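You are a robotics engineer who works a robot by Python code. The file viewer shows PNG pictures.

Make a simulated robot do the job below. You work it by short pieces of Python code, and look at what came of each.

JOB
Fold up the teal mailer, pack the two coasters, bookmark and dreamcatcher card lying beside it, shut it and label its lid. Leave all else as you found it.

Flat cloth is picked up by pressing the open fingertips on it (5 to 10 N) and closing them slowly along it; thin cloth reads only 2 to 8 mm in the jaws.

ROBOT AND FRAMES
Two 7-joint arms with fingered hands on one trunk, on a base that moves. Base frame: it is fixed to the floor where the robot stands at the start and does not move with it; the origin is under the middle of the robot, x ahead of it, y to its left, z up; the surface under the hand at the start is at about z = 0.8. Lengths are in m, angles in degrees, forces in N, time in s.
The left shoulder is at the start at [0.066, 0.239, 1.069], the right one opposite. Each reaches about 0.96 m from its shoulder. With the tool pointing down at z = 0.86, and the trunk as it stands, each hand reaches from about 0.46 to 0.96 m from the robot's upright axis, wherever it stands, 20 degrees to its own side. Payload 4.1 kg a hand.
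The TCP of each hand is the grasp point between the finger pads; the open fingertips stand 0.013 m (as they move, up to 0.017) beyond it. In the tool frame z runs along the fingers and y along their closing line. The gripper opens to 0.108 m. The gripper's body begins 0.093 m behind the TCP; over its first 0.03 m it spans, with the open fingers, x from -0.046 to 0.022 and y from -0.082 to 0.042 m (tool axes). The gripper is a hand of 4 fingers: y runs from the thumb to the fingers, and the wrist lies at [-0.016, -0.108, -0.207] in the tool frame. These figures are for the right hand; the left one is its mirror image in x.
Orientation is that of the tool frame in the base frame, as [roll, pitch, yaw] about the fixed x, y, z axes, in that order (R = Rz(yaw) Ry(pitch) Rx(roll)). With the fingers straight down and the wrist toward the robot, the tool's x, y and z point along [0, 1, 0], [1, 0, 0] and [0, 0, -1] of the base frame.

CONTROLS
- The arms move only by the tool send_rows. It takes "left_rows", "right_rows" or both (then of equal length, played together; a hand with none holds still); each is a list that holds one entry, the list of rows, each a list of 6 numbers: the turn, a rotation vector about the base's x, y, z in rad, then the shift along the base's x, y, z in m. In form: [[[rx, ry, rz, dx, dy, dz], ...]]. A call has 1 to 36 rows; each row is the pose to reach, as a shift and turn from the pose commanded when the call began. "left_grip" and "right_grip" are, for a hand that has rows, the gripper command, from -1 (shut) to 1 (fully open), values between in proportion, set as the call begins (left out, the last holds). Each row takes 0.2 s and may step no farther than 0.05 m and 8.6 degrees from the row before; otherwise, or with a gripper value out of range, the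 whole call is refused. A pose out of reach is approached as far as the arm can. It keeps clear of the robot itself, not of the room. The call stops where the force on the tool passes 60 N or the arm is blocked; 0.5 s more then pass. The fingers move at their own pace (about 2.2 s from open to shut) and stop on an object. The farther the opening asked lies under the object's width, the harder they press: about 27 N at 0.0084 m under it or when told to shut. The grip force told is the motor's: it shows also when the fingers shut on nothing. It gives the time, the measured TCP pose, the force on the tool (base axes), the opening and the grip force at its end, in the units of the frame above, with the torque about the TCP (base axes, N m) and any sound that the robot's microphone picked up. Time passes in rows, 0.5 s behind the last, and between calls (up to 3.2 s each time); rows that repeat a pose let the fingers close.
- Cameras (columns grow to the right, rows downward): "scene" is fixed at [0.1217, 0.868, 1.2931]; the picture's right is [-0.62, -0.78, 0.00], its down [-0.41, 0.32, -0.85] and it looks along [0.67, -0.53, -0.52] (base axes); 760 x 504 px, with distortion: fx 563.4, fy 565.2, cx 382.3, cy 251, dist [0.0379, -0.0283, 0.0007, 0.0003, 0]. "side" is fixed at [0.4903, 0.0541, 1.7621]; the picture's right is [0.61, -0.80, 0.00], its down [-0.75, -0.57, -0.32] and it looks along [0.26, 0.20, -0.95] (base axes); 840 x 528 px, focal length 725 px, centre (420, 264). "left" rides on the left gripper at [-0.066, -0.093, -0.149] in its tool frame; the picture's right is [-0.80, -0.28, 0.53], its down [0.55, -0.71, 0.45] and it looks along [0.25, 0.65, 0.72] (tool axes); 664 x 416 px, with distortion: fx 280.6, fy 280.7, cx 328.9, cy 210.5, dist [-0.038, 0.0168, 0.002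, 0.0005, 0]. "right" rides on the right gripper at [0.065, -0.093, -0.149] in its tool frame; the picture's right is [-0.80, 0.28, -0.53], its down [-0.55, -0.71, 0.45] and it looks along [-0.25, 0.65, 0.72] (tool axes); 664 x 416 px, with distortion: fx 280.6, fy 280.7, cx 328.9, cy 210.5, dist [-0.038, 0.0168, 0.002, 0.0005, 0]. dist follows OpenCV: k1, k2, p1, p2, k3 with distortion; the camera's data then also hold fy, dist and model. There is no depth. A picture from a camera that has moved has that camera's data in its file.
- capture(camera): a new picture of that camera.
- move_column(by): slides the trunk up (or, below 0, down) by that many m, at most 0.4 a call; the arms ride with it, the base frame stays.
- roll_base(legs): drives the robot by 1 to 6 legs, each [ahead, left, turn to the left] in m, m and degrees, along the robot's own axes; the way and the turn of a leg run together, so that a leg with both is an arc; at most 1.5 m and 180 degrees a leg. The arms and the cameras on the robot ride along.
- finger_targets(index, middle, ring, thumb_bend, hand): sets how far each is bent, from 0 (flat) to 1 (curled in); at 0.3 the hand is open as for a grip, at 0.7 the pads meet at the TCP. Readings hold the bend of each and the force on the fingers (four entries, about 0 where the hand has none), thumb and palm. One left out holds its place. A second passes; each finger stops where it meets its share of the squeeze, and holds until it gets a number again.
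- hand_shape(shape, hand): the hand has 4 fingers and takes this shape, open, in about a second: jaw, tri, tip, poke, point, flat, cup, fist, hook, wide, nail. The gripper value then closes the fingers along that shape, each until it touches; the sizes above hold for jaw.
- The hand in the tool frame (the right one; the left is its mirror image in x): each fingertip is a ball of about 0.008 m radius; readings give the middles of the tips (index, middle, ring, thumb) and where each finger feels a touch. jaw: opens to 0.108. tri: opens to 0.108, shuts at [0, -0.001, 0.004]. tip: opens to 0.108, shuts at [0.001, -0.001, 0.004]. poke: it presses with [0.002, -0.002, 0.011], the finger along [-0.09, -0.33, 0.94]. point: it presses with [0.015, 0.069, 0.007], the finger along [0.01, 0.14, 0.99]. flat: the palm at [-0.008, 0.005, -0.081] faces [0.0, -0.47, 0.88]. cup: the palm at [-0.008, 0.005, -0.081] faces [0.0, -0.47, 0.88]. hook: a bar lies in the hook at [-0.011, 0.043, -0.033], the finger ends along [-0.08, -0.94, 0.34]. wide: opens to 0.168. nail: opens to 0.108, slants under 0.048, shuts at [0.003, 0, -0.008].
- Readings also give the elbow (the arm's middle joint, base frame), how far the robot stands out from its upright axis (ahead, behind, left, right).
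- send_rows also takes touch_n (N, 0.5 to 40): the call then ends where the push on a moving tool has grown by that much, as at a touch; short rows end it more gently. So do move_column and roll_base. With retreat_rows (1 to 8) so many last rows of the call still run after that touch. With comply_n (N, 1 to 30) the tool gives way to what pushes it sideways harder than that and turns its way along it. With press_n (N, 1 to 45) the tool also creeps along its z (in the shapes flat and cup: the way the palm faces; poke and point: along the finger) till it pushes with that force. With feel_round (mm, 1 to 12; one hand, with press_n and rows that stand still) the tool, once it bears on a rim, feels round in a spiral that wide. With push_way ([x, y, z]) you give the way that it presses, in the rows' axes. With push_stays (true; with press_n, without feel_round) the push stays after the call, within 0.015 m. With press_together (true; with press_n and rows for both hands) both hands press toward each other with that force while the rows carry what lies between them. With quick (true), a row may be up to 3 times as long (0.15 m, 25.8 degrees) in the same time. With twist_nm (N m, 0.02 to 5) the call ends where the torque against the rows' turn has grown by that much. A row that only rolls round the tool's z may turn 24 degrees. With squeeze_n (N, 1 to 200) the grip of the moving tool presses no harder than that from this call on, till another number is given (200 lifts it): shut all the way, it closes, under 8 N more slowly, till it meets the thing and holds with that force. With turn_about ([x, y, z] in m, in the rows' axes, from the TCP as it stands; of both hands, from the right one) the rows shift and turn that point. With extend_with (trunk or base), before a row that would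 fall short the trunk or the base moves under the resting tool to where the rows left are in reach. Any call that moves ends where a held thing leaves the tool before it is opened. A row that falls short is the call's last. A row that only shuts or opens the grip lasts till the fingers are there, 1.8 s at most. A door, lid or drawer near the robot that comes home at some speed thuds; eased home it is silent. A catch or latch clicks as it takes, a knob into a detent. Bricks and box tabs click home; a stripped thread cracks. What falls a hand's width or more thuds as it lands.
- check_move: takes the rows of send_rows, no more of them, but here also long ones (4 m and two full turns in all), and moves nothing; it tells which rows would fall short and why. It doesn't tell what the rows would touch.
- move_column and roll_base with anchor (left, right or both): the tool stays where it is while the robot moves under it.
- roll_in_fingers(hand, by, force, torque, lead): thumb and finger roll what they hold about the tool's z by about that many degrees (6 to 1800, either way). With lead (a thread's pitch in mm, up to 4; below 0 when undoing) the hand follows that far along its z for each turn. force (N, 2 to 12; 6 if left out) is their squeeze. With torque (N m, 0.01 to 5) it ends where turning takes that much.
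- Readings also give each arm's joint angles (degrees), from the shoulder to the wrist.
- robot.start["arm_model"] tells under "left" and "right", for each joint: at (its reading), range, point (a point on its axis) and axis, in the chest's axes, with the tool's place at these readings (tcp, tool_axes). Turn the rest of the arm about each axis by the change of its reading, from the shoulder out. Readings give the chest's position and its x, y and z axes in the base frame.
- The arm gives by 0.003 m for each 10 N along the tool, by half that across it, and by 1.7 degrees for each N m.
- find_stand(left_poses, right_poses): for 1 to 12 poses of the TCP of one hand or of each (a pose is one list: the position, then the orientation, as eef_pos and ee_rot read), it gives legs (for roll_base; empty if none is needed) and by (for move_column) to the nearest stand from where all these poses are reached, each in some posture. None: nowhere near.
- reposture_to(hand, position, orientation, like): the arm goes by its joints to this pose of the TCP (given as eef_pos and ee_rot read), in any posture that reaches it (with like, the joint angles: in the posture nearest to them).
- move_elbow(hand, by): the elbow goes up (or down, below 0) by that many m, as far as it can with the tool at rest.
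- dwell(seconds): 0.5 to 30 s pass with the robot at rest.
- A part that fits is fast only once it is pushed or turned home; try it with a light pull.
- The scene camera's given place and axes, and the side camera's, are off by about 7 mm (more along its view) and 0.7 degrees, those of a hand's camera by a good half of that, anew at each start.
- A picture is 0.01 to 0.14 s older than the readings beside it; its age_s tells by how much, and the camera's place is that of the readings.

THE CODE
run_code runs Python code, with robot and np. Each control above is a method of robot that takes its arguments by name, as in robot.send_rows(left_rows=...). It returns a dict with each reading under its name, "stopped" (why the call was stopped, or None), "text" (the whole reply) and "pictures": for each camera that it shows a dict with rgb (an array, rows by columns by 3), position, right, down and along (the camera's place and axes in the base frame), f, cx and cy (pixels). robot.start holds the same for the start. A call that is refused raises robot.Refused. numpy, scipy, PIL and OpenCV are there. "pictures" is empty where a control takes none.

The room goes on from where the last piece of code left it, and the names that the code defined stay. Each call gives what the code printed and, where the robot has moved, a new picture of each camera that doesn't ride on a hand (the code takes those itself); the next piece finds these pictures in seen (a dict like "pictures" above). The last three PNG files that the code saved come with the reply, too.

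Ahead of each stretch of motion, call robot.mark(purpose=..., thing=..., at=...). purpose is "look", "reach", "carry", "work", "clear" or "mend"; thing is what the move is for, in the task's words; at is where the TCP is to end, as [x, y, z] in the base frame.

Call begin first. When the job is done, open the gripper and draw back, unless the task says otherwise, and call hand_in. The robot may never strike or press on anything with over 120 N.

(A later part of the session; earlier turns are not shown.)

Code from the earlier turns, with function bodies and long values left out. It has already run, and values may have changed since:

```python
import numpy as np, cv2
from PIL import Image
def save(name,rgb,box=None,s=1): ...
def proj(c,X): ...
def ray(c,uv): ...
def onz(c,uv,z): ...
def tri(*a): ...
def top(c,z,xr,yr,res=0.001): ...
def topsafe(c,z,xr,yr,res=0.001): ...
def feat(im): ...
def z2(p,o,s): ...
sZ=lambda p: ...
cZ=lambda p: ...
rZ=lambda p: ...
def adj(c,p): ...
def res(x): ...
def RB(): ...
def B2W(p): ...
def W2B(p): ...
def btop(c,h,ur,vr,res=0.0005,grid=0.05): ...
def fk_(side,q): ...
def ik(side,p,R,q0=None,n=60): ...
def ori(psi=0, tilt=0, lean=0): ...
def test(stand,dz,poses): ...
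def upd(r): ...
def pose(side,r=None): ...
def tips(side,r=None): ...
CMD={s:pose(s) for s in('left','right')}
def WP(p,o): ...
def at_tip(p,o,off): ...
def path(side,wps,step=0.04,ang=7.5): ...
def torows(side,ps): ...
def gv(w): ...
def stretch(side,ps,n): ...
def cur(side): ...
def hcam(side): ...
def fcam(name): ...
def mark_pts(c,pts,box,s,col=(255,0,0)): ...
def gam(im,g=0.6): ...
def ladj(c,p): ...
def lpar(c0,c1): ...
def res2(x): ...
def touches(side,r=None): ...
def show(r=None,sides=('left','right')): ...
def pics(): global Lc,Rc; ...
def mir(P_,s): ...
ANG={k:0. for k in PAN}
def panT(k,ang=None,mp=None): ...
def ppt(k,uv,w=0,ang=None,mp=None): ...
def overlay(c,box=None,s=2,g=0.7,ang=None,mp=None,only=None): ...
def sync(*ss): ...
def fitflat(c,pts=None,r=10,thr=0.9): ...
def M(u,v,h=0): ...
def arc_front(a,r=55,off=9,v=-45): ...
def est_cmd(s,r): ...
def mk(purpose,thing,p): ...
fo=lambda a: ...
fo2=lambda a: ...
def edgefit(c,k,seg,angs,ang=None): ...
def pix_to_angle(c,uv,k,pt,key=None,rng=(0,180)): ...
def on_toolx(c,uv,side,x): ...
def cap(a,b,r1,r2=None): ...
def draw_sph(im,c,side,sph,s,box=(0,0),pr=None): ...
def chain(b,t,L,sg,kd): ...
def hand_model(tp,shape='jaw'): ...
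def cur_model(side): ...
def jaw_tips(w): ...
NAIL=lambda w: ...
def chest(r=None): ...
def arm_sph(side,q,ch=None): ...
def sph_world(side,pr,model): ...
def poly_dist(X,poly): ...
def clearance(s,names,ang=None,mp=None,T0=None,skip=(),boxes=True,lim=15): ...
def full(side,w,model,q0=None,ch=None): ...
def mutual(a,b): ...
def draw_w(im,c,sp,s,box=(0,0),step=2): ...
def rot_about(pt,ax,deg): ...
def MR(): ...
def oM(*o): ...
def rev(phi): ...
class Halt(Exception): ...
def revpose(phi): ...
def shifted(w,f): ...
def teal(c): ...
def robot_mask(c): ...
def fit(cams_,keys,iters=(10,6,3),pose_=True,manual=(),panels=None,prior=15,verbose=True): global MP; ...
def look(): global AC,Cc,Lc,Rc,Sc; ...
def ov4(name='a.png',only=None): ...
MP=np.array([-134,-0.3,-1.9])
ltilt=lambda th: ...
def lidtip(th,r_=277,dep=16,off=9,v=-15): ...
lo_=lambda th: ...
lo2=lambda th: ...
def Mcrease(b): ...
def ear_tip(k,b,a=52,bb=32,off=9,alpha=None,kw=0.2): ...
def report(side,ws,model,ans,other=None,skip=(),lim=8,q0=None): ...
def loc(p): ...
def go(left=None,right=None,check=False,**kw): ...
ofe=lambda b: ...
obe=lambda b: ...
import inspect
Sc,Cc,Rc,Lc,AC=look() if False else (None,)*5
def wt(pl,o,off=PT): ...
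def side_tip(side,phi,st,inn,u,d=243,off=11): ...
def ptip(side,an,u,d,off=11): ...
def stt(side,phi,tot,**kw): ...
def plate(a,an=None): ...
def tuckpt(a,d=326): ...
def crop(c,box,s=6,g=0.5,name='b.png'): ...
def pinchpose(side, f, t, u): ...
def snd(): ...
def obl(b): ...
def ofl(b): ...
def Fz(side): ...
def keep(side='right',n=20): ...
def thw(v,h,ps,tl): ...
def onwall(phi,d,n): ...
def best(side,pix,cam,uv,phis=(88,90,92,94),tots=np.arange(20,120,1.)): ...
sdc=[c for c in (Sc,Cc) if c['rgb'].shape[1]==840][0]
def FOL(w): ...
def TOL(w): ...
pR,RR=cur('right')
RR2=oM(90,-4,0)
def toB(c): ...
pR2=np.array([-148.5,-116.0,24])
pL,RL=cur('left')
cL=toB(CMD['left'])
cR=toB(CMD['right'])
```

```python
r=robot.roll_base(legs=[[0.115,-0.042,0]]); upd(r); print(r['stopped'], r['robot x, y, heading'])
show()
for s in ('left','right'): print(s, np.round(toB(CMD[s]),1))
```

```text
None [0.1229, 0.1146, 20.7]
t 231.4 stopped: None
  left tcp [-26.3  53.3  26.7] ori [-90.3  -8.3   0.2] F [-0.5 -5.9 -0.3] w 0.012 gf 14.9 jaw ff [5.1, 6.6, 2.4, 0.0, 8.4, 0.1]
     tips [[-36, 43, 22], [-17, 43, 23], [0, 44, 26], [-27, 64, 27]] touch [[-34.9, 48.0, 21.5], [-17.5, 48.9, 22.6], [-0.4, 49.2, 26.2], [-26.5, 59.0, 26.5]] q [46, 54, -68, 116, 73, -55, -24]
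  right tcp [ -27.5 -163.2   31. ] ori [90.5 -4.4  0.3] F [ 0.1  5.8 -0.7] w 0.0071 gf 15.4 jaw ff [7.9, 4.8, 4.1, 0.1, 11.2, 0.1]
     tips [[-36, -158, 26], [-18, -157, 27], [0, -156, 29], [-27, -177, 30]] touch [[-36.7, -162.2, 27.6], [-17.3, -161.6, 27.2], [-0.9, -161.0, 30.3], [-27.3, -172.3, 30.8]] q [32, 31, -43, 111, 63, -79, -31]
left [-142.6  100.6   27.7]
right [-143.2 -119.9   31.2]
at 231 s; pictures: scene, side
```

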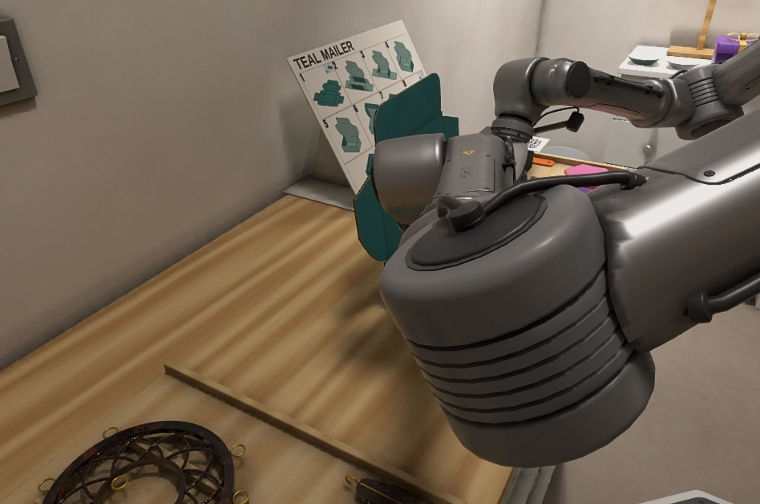

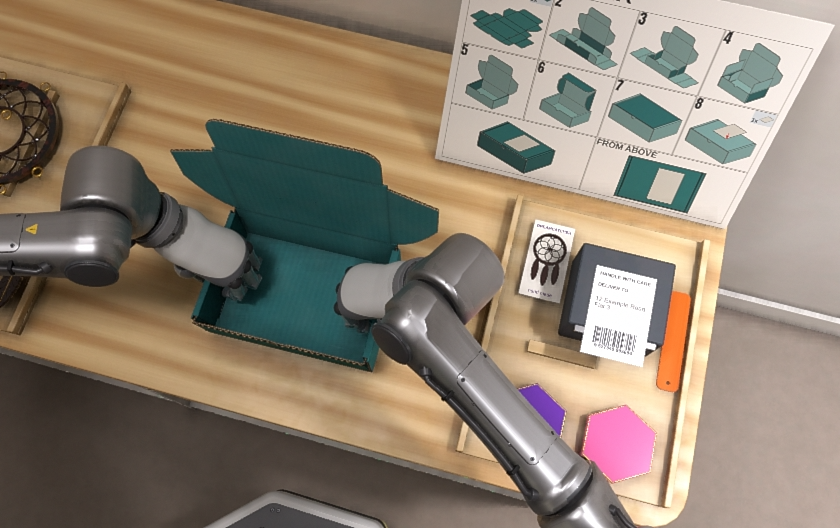

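```python
sync()
pL,RL=cur('left'); pR,RR=cur('right')
go(left=[(pL+[4,-1.5,-4],RL),(pL+[8,-1.5,-8],RL)],right=[(pR+[4,1.5,-4],RR),(pR+[8,1.5,-8.5],RR)],held=True)
pL=pL+[8,-1.5,-8]; pR=pR+[8,1.5,-8.5]
mk("clear","mailer",pR+[0,-40,100])
go(left=[(pL,RL),(pL+[0,0,3],RL),(pL+[0,2,45],oM(-90,-4,0)),(pL+[0,6,85],oM(-90,0,0)),(np.array([-50,130,135.]),oM(-75,5,0))],
   right=[(pR,RR),(pR+[0,0,3],RR),(pR+[0,-3,45],oM(90,-2,0)),(pR+[0,-6,85],oM(90,0,0)),(np.array([-45,-235,135.]),oM(75,0,0))],lg=44,rg=44)
look(); MP[:]=[-8,-56,-0.4]; ANG.update(back=84,lid=3,front=87,sideL=90,stripL=90,inL=90); fit(AC,['back','lid','front']); ov4()
```

```text
t 232.3 stopped: None
  left tcp [-20.5  51.4  21. ] ori [-90.4  -8.2   0.1] F [-0.2 -0.6  4. ] w 0.0104 gf 14.5 jaw ff [4.4, 5.4, 1.5, 0.0, 10.9, 0.1]
     tips [[-29, 42, 16], [-10, 42, 18], [7, 42, 21], [-22, 64, 21]] touch [[-29.3, 48.4, 16.4], [-10.9, 47.9, 18.0], [6.0, 47.6, 20.6], [-20.5, 56.5, 20.7]] q [46, 53, -68, 113, 74, -55, -26]
  right tcp [ -20.1 -161.6   24.1] ori [90.5 -4.4  0.3] F [ 0.8 -1.6 -0.3] w 0.0058 gf 15.0 jaw ff [5.7, 4.0, 2.5, 0.0, 12.7, 0.1]
     tips [[-28, -157, 19], [-10, -156, 20], [7, -156, 22], [-21, -176, 23]] touch [[-28.7, -162.1, 20.8], [-10.0, -162.1, 21.0], [6.7, -161.4, 23.0], [-20.4, -171.1, 23.0]] q [32, 30, -43, 108, 63, -78, -33]
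t 235.3 stopped: None
  left tcp [-48.  131.5 136.3] ori [-75.    4.8  -0.2] F [ 0.1 -0.3  0.3] w 0.0444 gf 0.1 jaw ff [0.0, 0.0, 0.0, 0.1, 0.0, 0.0]
     tips [[-49, 101, 135], [-31, 106, 135], [-13, 110, 139], [-54, 161, 131]] touch None q [37, 76, -53, 130, 86, -42, -20]
  right tcp [ -45.6 -235.4  137.5] ori [74.8 -0.1 -0.2] F [-0.2 -0.6  0.6] w 0.0439 gf 0.1 jaw ff [0.0, 0.0, 0.1, 0.1, 0.0, 0.0]
     tips [[-47, -206, 134], [-28, -209, 134], [-11, -214, 138], [-51, -266, 135]] touch None q [26, 42, -28, 129, 67, -82, -14]
MP [ -1.7 -55.4   0.4] {'back': (92.0, 26), 'lid': (-5.6, 11), 'front': (82.5, 108)} n 977 med 0.67
at 235 s; pictures: scene, side, a.png
```

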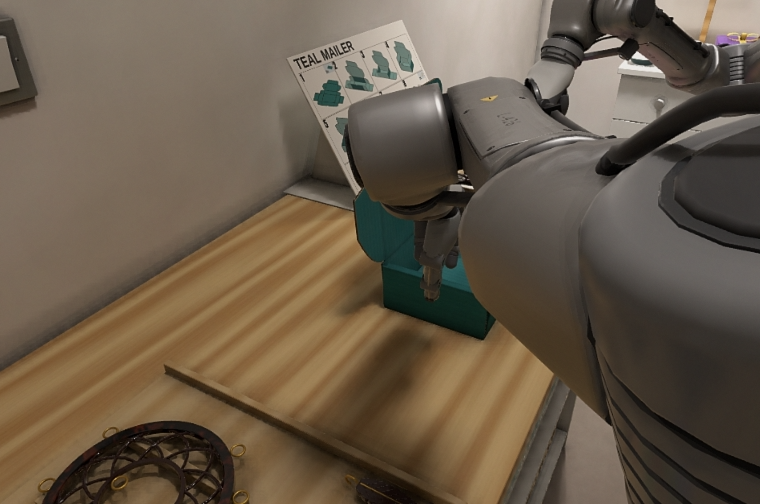

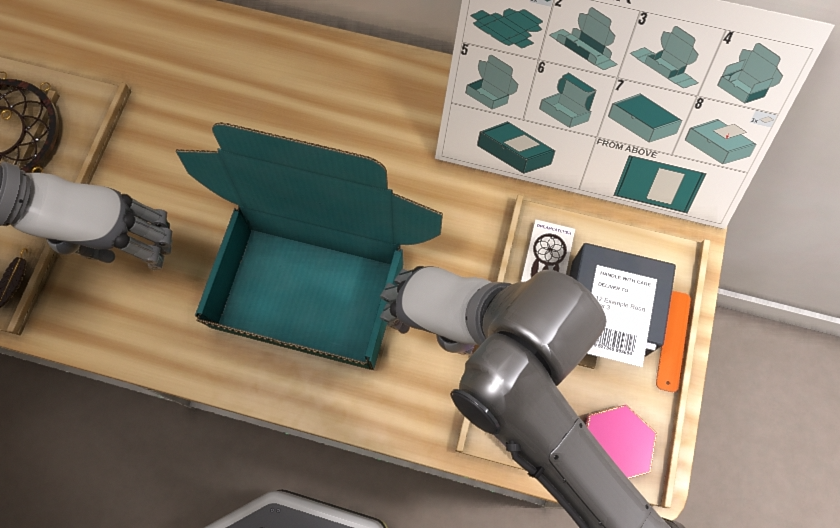

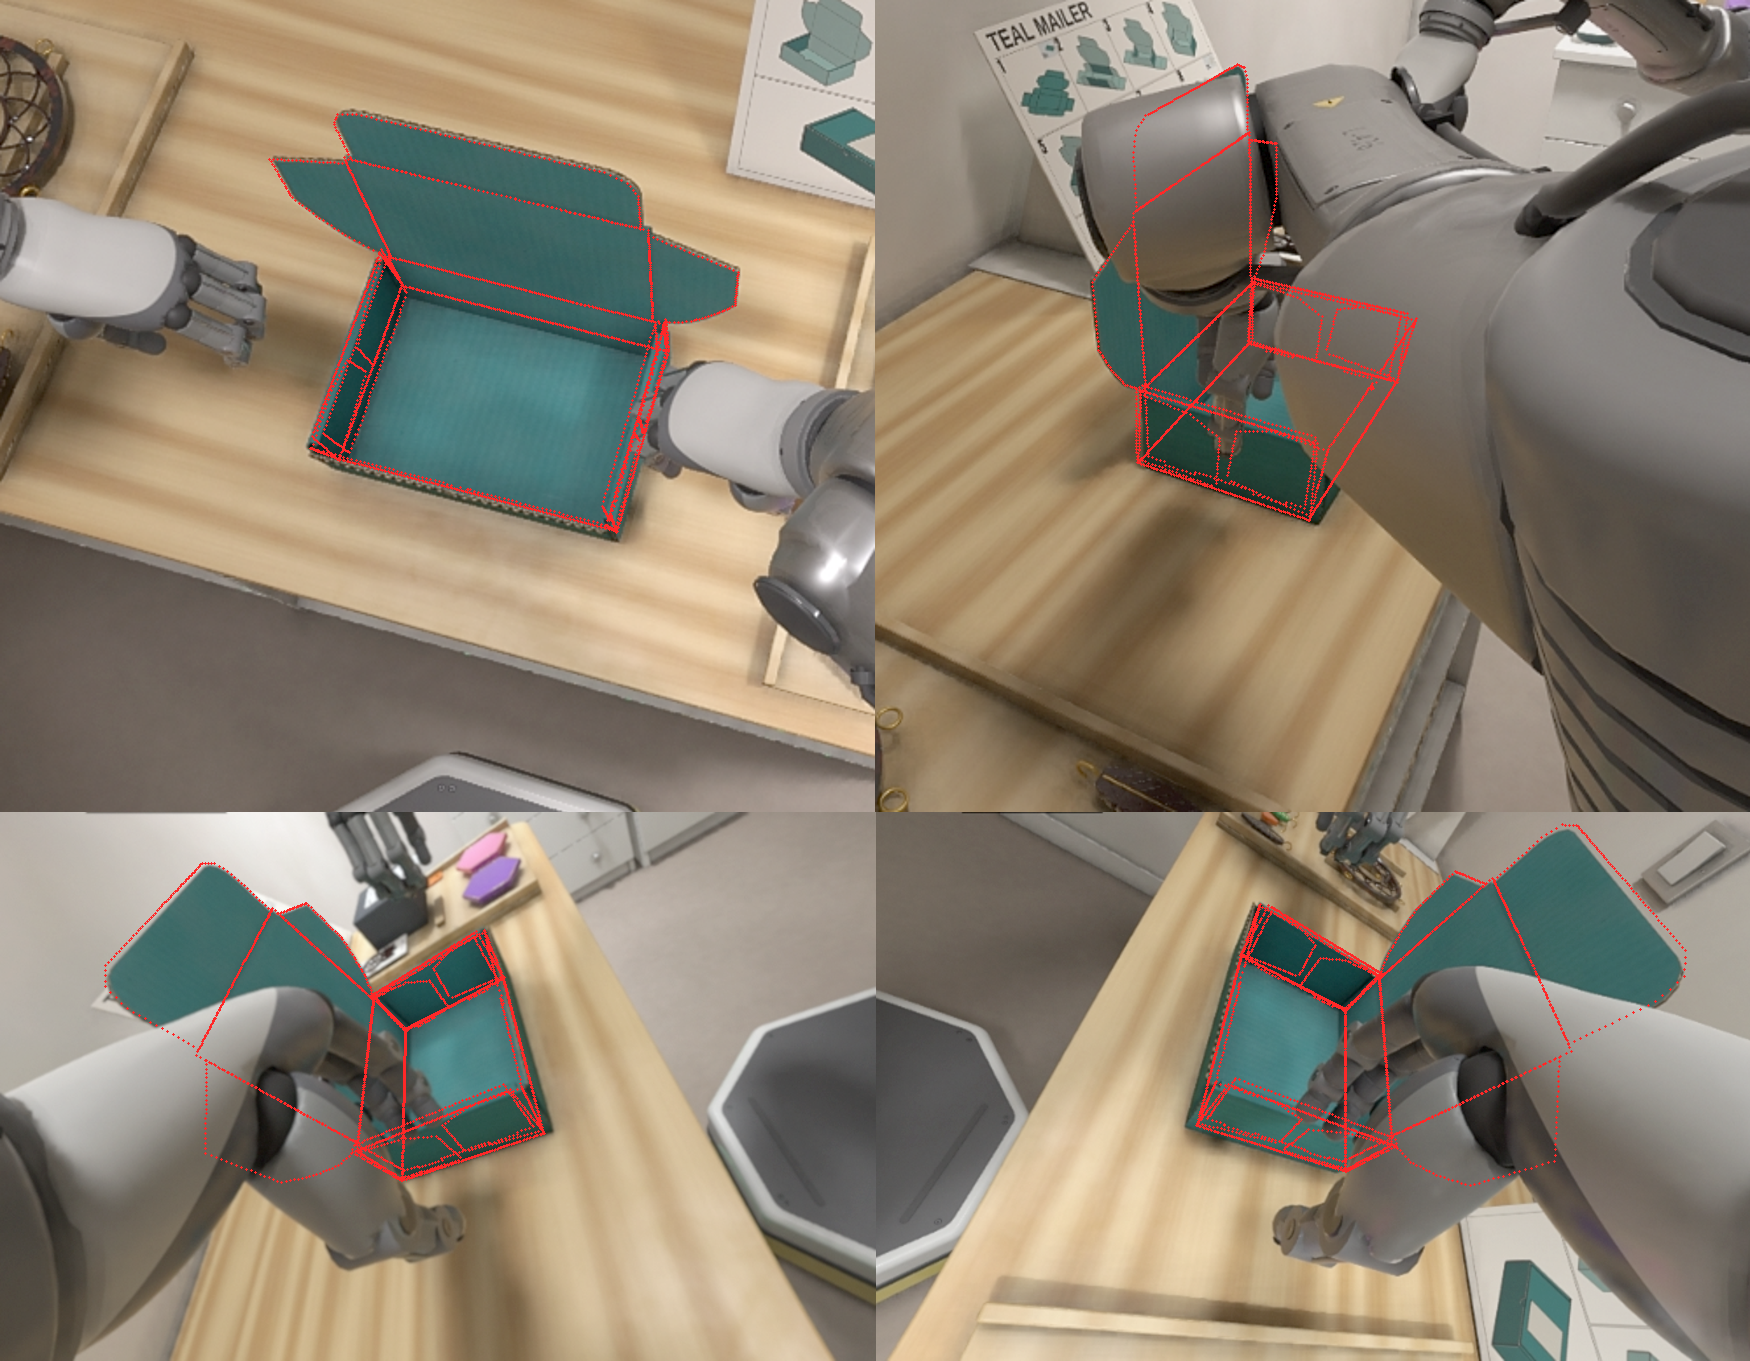

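```python
MP[:]=[-8,-56,0.2]; ANG.update(back=84,lid=3.5,front=86.5)
fit(AC,[],iters=(6,4,3)); fit(AC,['back','front'],iters=(3,2)); ov4('a.png')
crop(Lc,(270,0,430,130),7,0.9,'b.png')
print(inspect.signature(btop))
```

```text
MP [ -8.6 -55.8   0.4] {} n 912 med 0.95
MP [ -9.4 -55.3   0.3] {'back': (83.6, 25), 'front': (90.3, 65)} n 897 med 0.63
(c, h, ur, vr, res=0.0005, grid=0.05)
at 235 s; pictures: a.png, b.png
```

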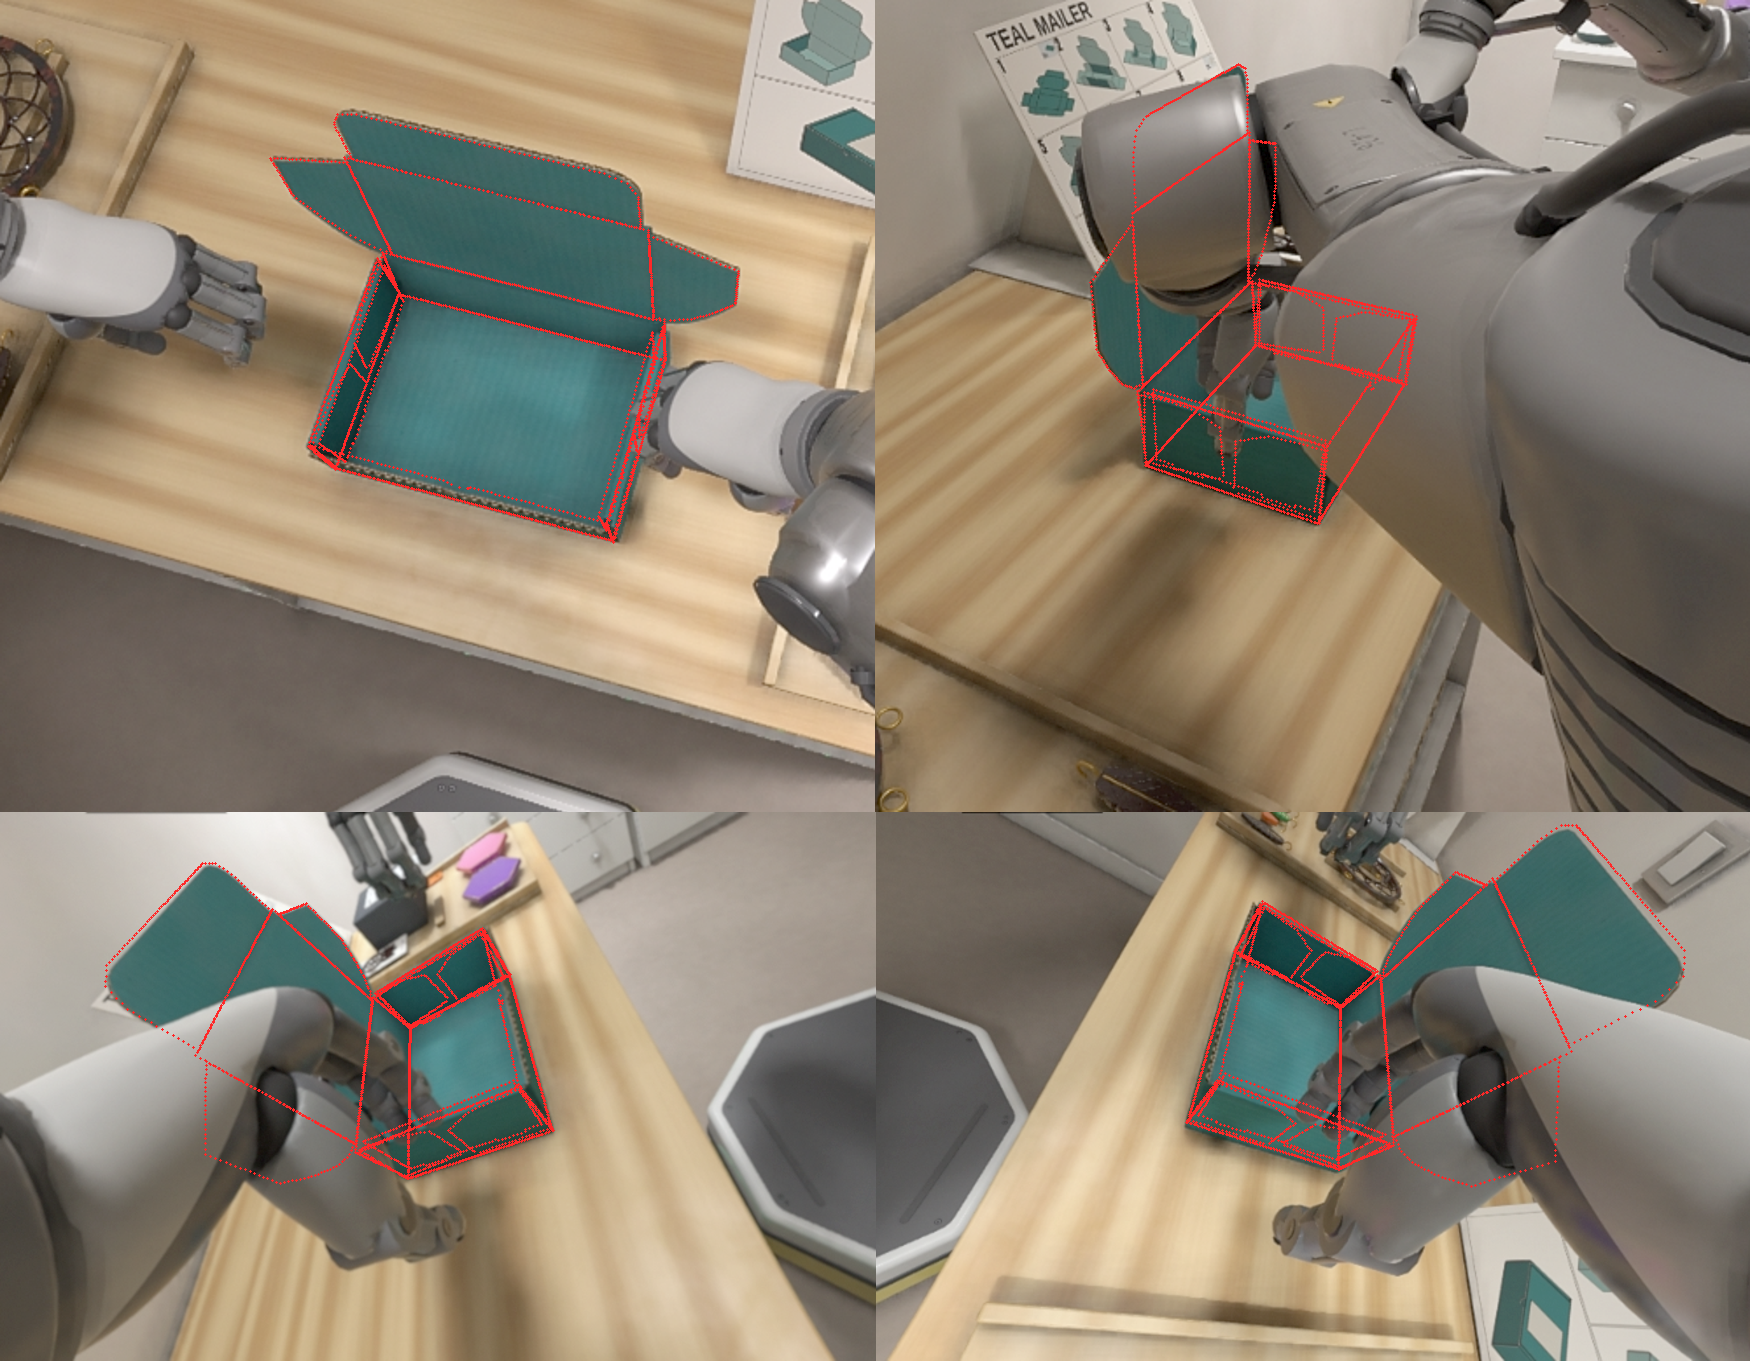

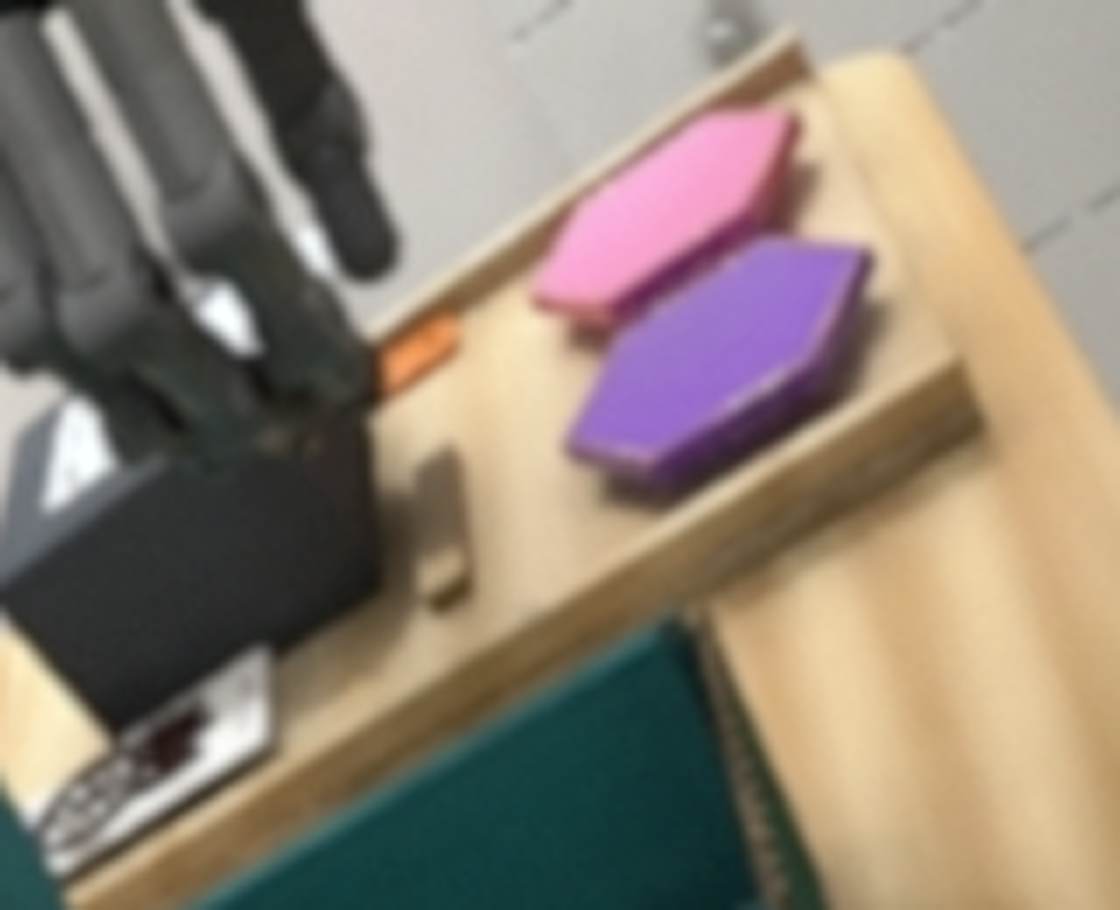

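```python
TRAY=sdc
im=btop(TRAY,0.020,(-0.17,0.22),(-0.59,-0.28),res=0.0003,grid=0.02)
print(type(im))
(im if isinstance(im,Image.Image) else Image.fromarray(im)).save('a.png')
crop(TRAY,(450,195,730,528),4,1.0,'b.png');
```

```text
<class 'numpy.ndarray'>
at 235 s; pictures: a.png, b.png
```

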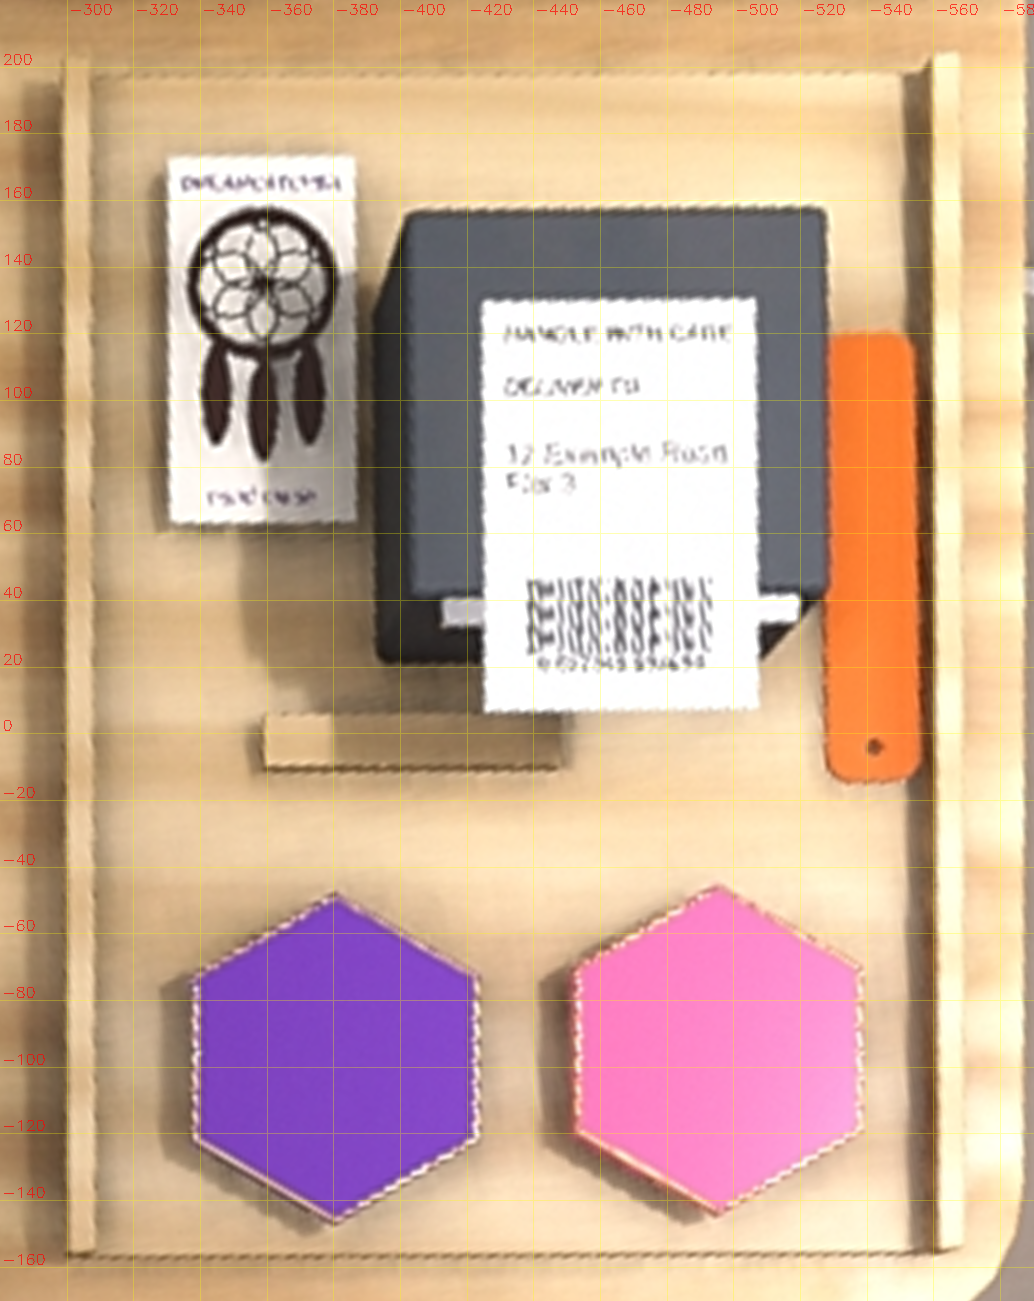

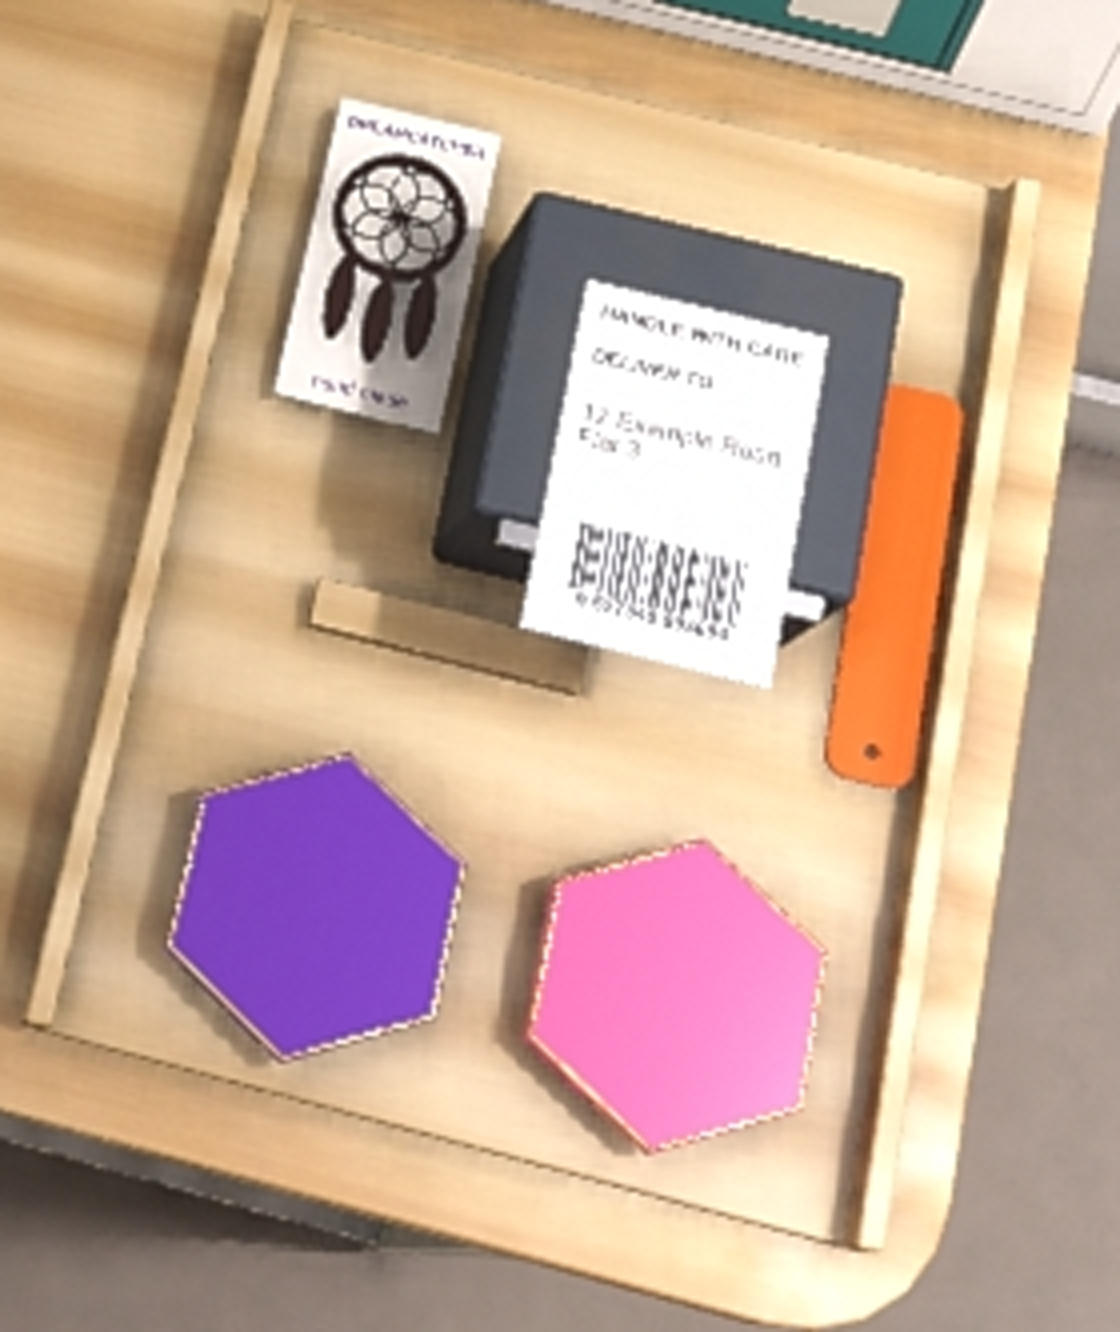

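```python
o90=ori(90,0,0)
CP=np.array([-97,-381.])
mk("reach","purple coaster",np.array([CP[0]-3,CP[1],22]))
go(right=[(np.array([-75,-310,130.]),ori(84,0,0)),(np.array([CP[0]-3,CP[1],85]),o90,25)],rg=100)
look()
R_a=Rc
Image.fromarray(cv2.resize(Rc['rgb'],None,fx=2.4,fy=2.4,interpolation=cv2.INTER_CUBIC)).save('a.png')
Image.fromarray(btop(Rc,0.020,(-0.17,0.22),(-0.59,-0.28),res=0.0003,grid=0.02)).save('b.png')
```

```text
t 237.9 stopped: None
  right tcp [ -99.2 -381.    83. ] ori [90.2  0.3  0.1] F [ 0.1  0.9 -0.5] w 0.0999 gf 0.1 jaw ff [0.0, 0.0, 0.0, 0.0, 0.1, 0.1]
     tips [[-109, -323, 79], [-91, -324, 79], [-71, -324, 83], [-92, -439, 80]] touch None q [12, 56, -17, 123, 88, -80, -49]
at 238 s; pictures: scene, side, a.png, b.png
```

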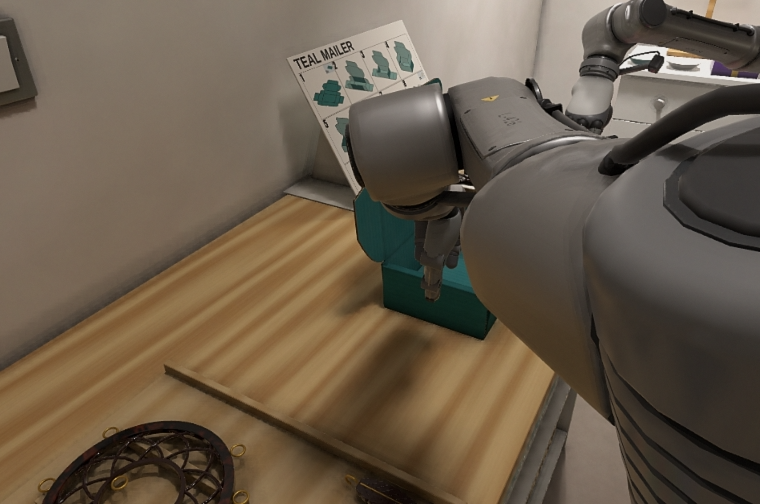

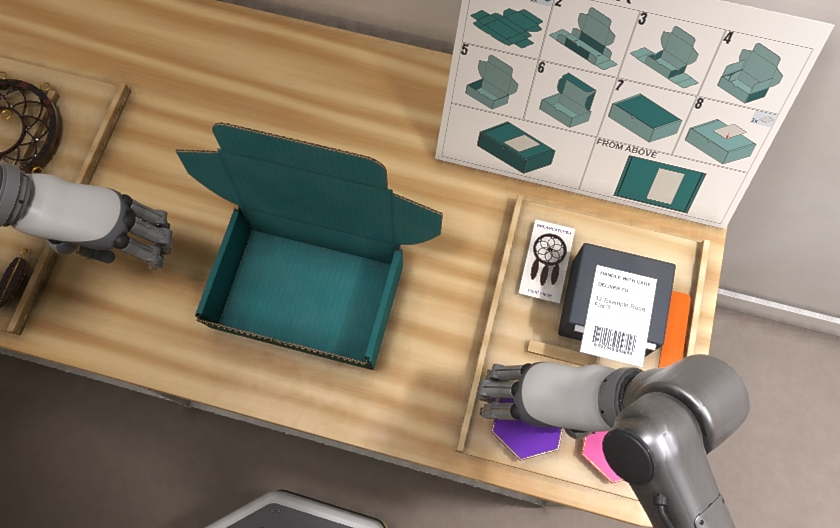

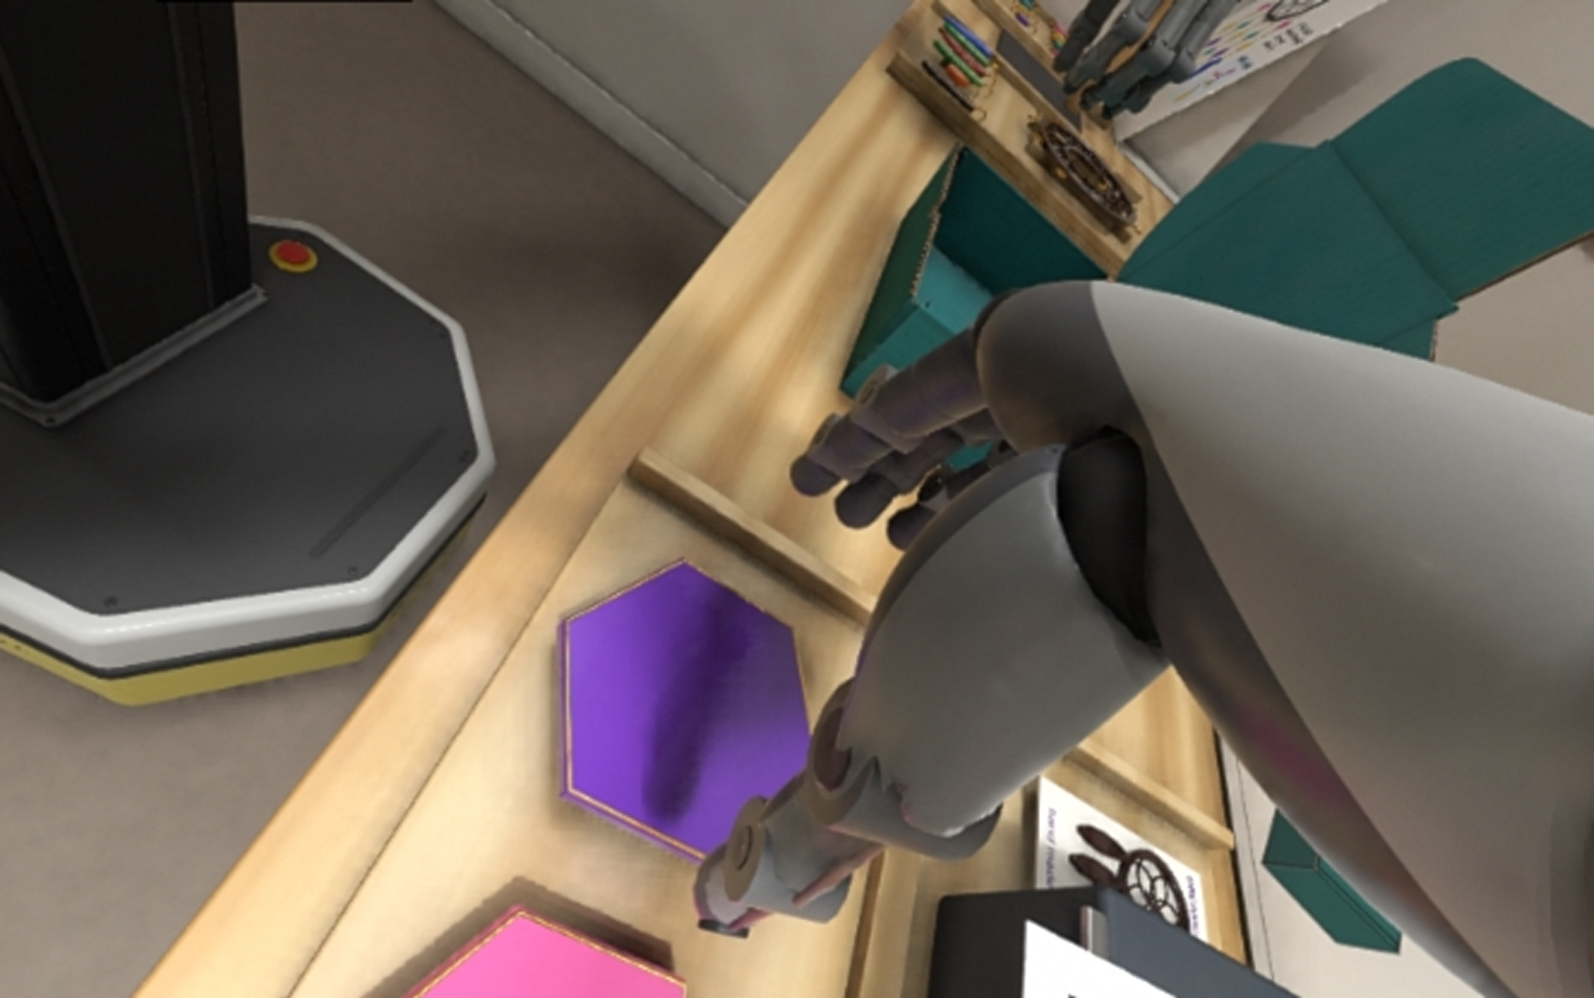

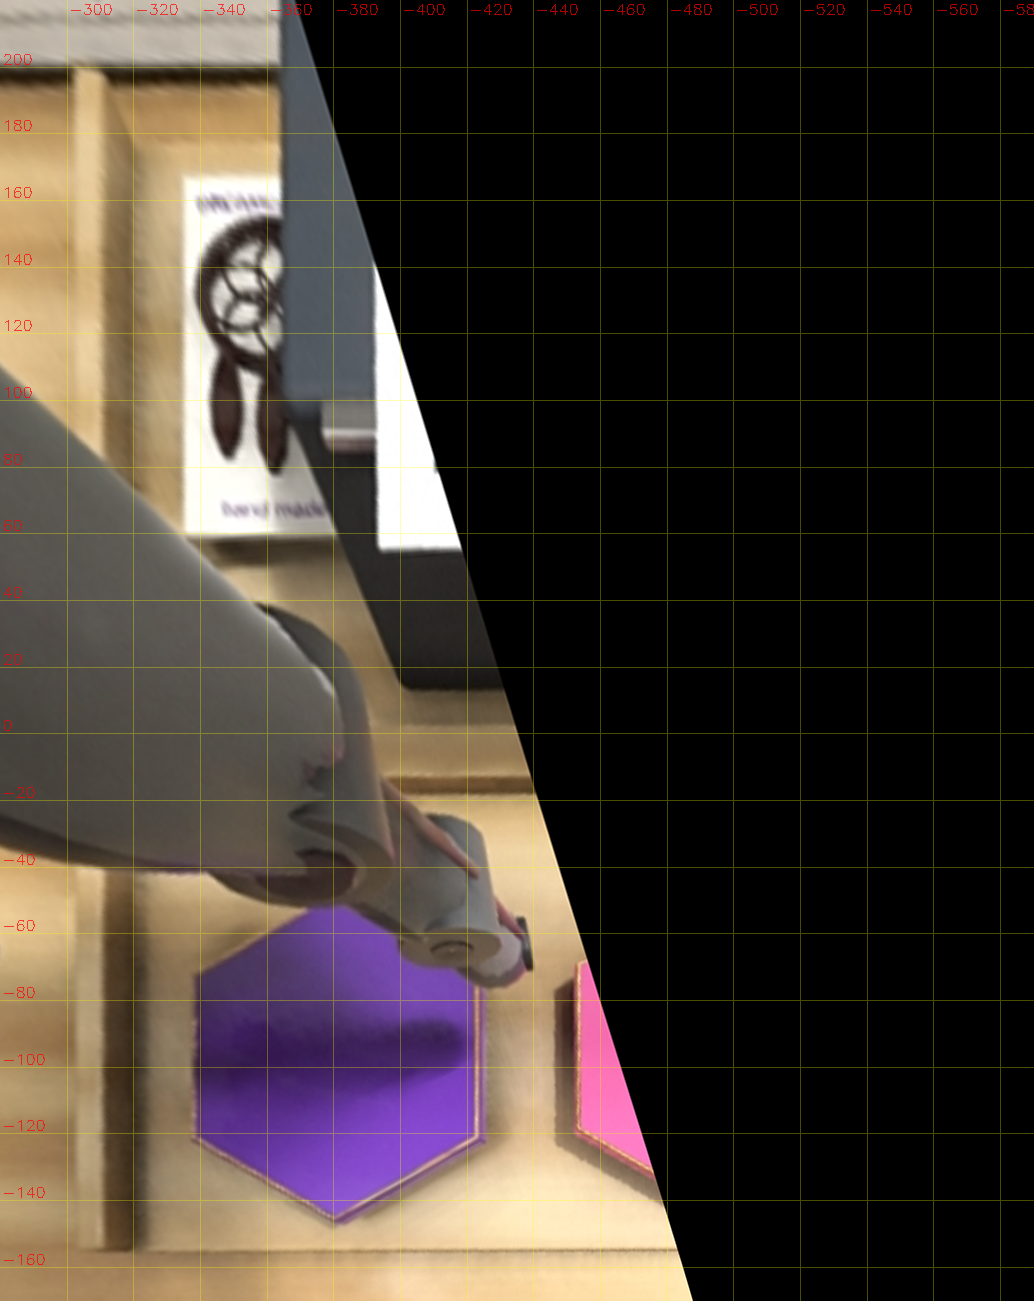

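```python
g=np.array([-103,-381,20.5])
go(right=[(g+[0,0,25],o90),(g,o90,12)],quiet=True)
go(right=[(g,o90)]*4,rg=0,squeeze_n=12)
mk("carry","purple coaster",M(6,-22,14))
go(right=[(g+[0,0,25],o90,10)],held=True)
look()
Image.fromarray(cv2.resize(Rc['rgb'],None,fx=2.0,fy=2.0,interpolation=cv2.INTER_CUBIC)).save('a.png')
```

```text
t 241.3 stopped: None
  right tcp [-103.2 -379.5   20.6] ori [90.2 -0.1 -0.1] F [-0.  -0.2  0.2] w 0.0822 gf 11.7 jaw ff [6.6, 2.8, 1.7, 0.0, 11.1, 0.1]
     tips [[-113, -332, 16], [-94, -330, 16], [-75, -331, 20], [-97, -429, 17]] touch [[-112.0, -336.1, 16.2], [-94.5, -336.6, 16.9], [-75.2, -336.3, 20.5], [-97.1, -421.8, 17.9]] q [9, 53, -22, 118, 83, -76, -54]
t 242.4 stopped: None
  right tcp [-101.7 -380.1   45.1] ori [90.2 -0.1 -0.1] F [0.  0.1 0.3] w 0.0822 gf 11.7 jaw ff [6.2, 2.9, 1.8, 0.0, 10.9, 0.1]
     tips [[-111, -332, 41], [-92, -331, 40], [-73, -331, 45], [-95, -429, 42]] touch [[-110.7, -337.0, 41.2], [-93.4, -336.9, 41.3], [-73.5, -336.8, 45.2], [-95.8, -423.4, 42.6]] q [10, 54, -19, 121, 84, -78, -52]
at 242 s; pictures: scene, side, a.png
```

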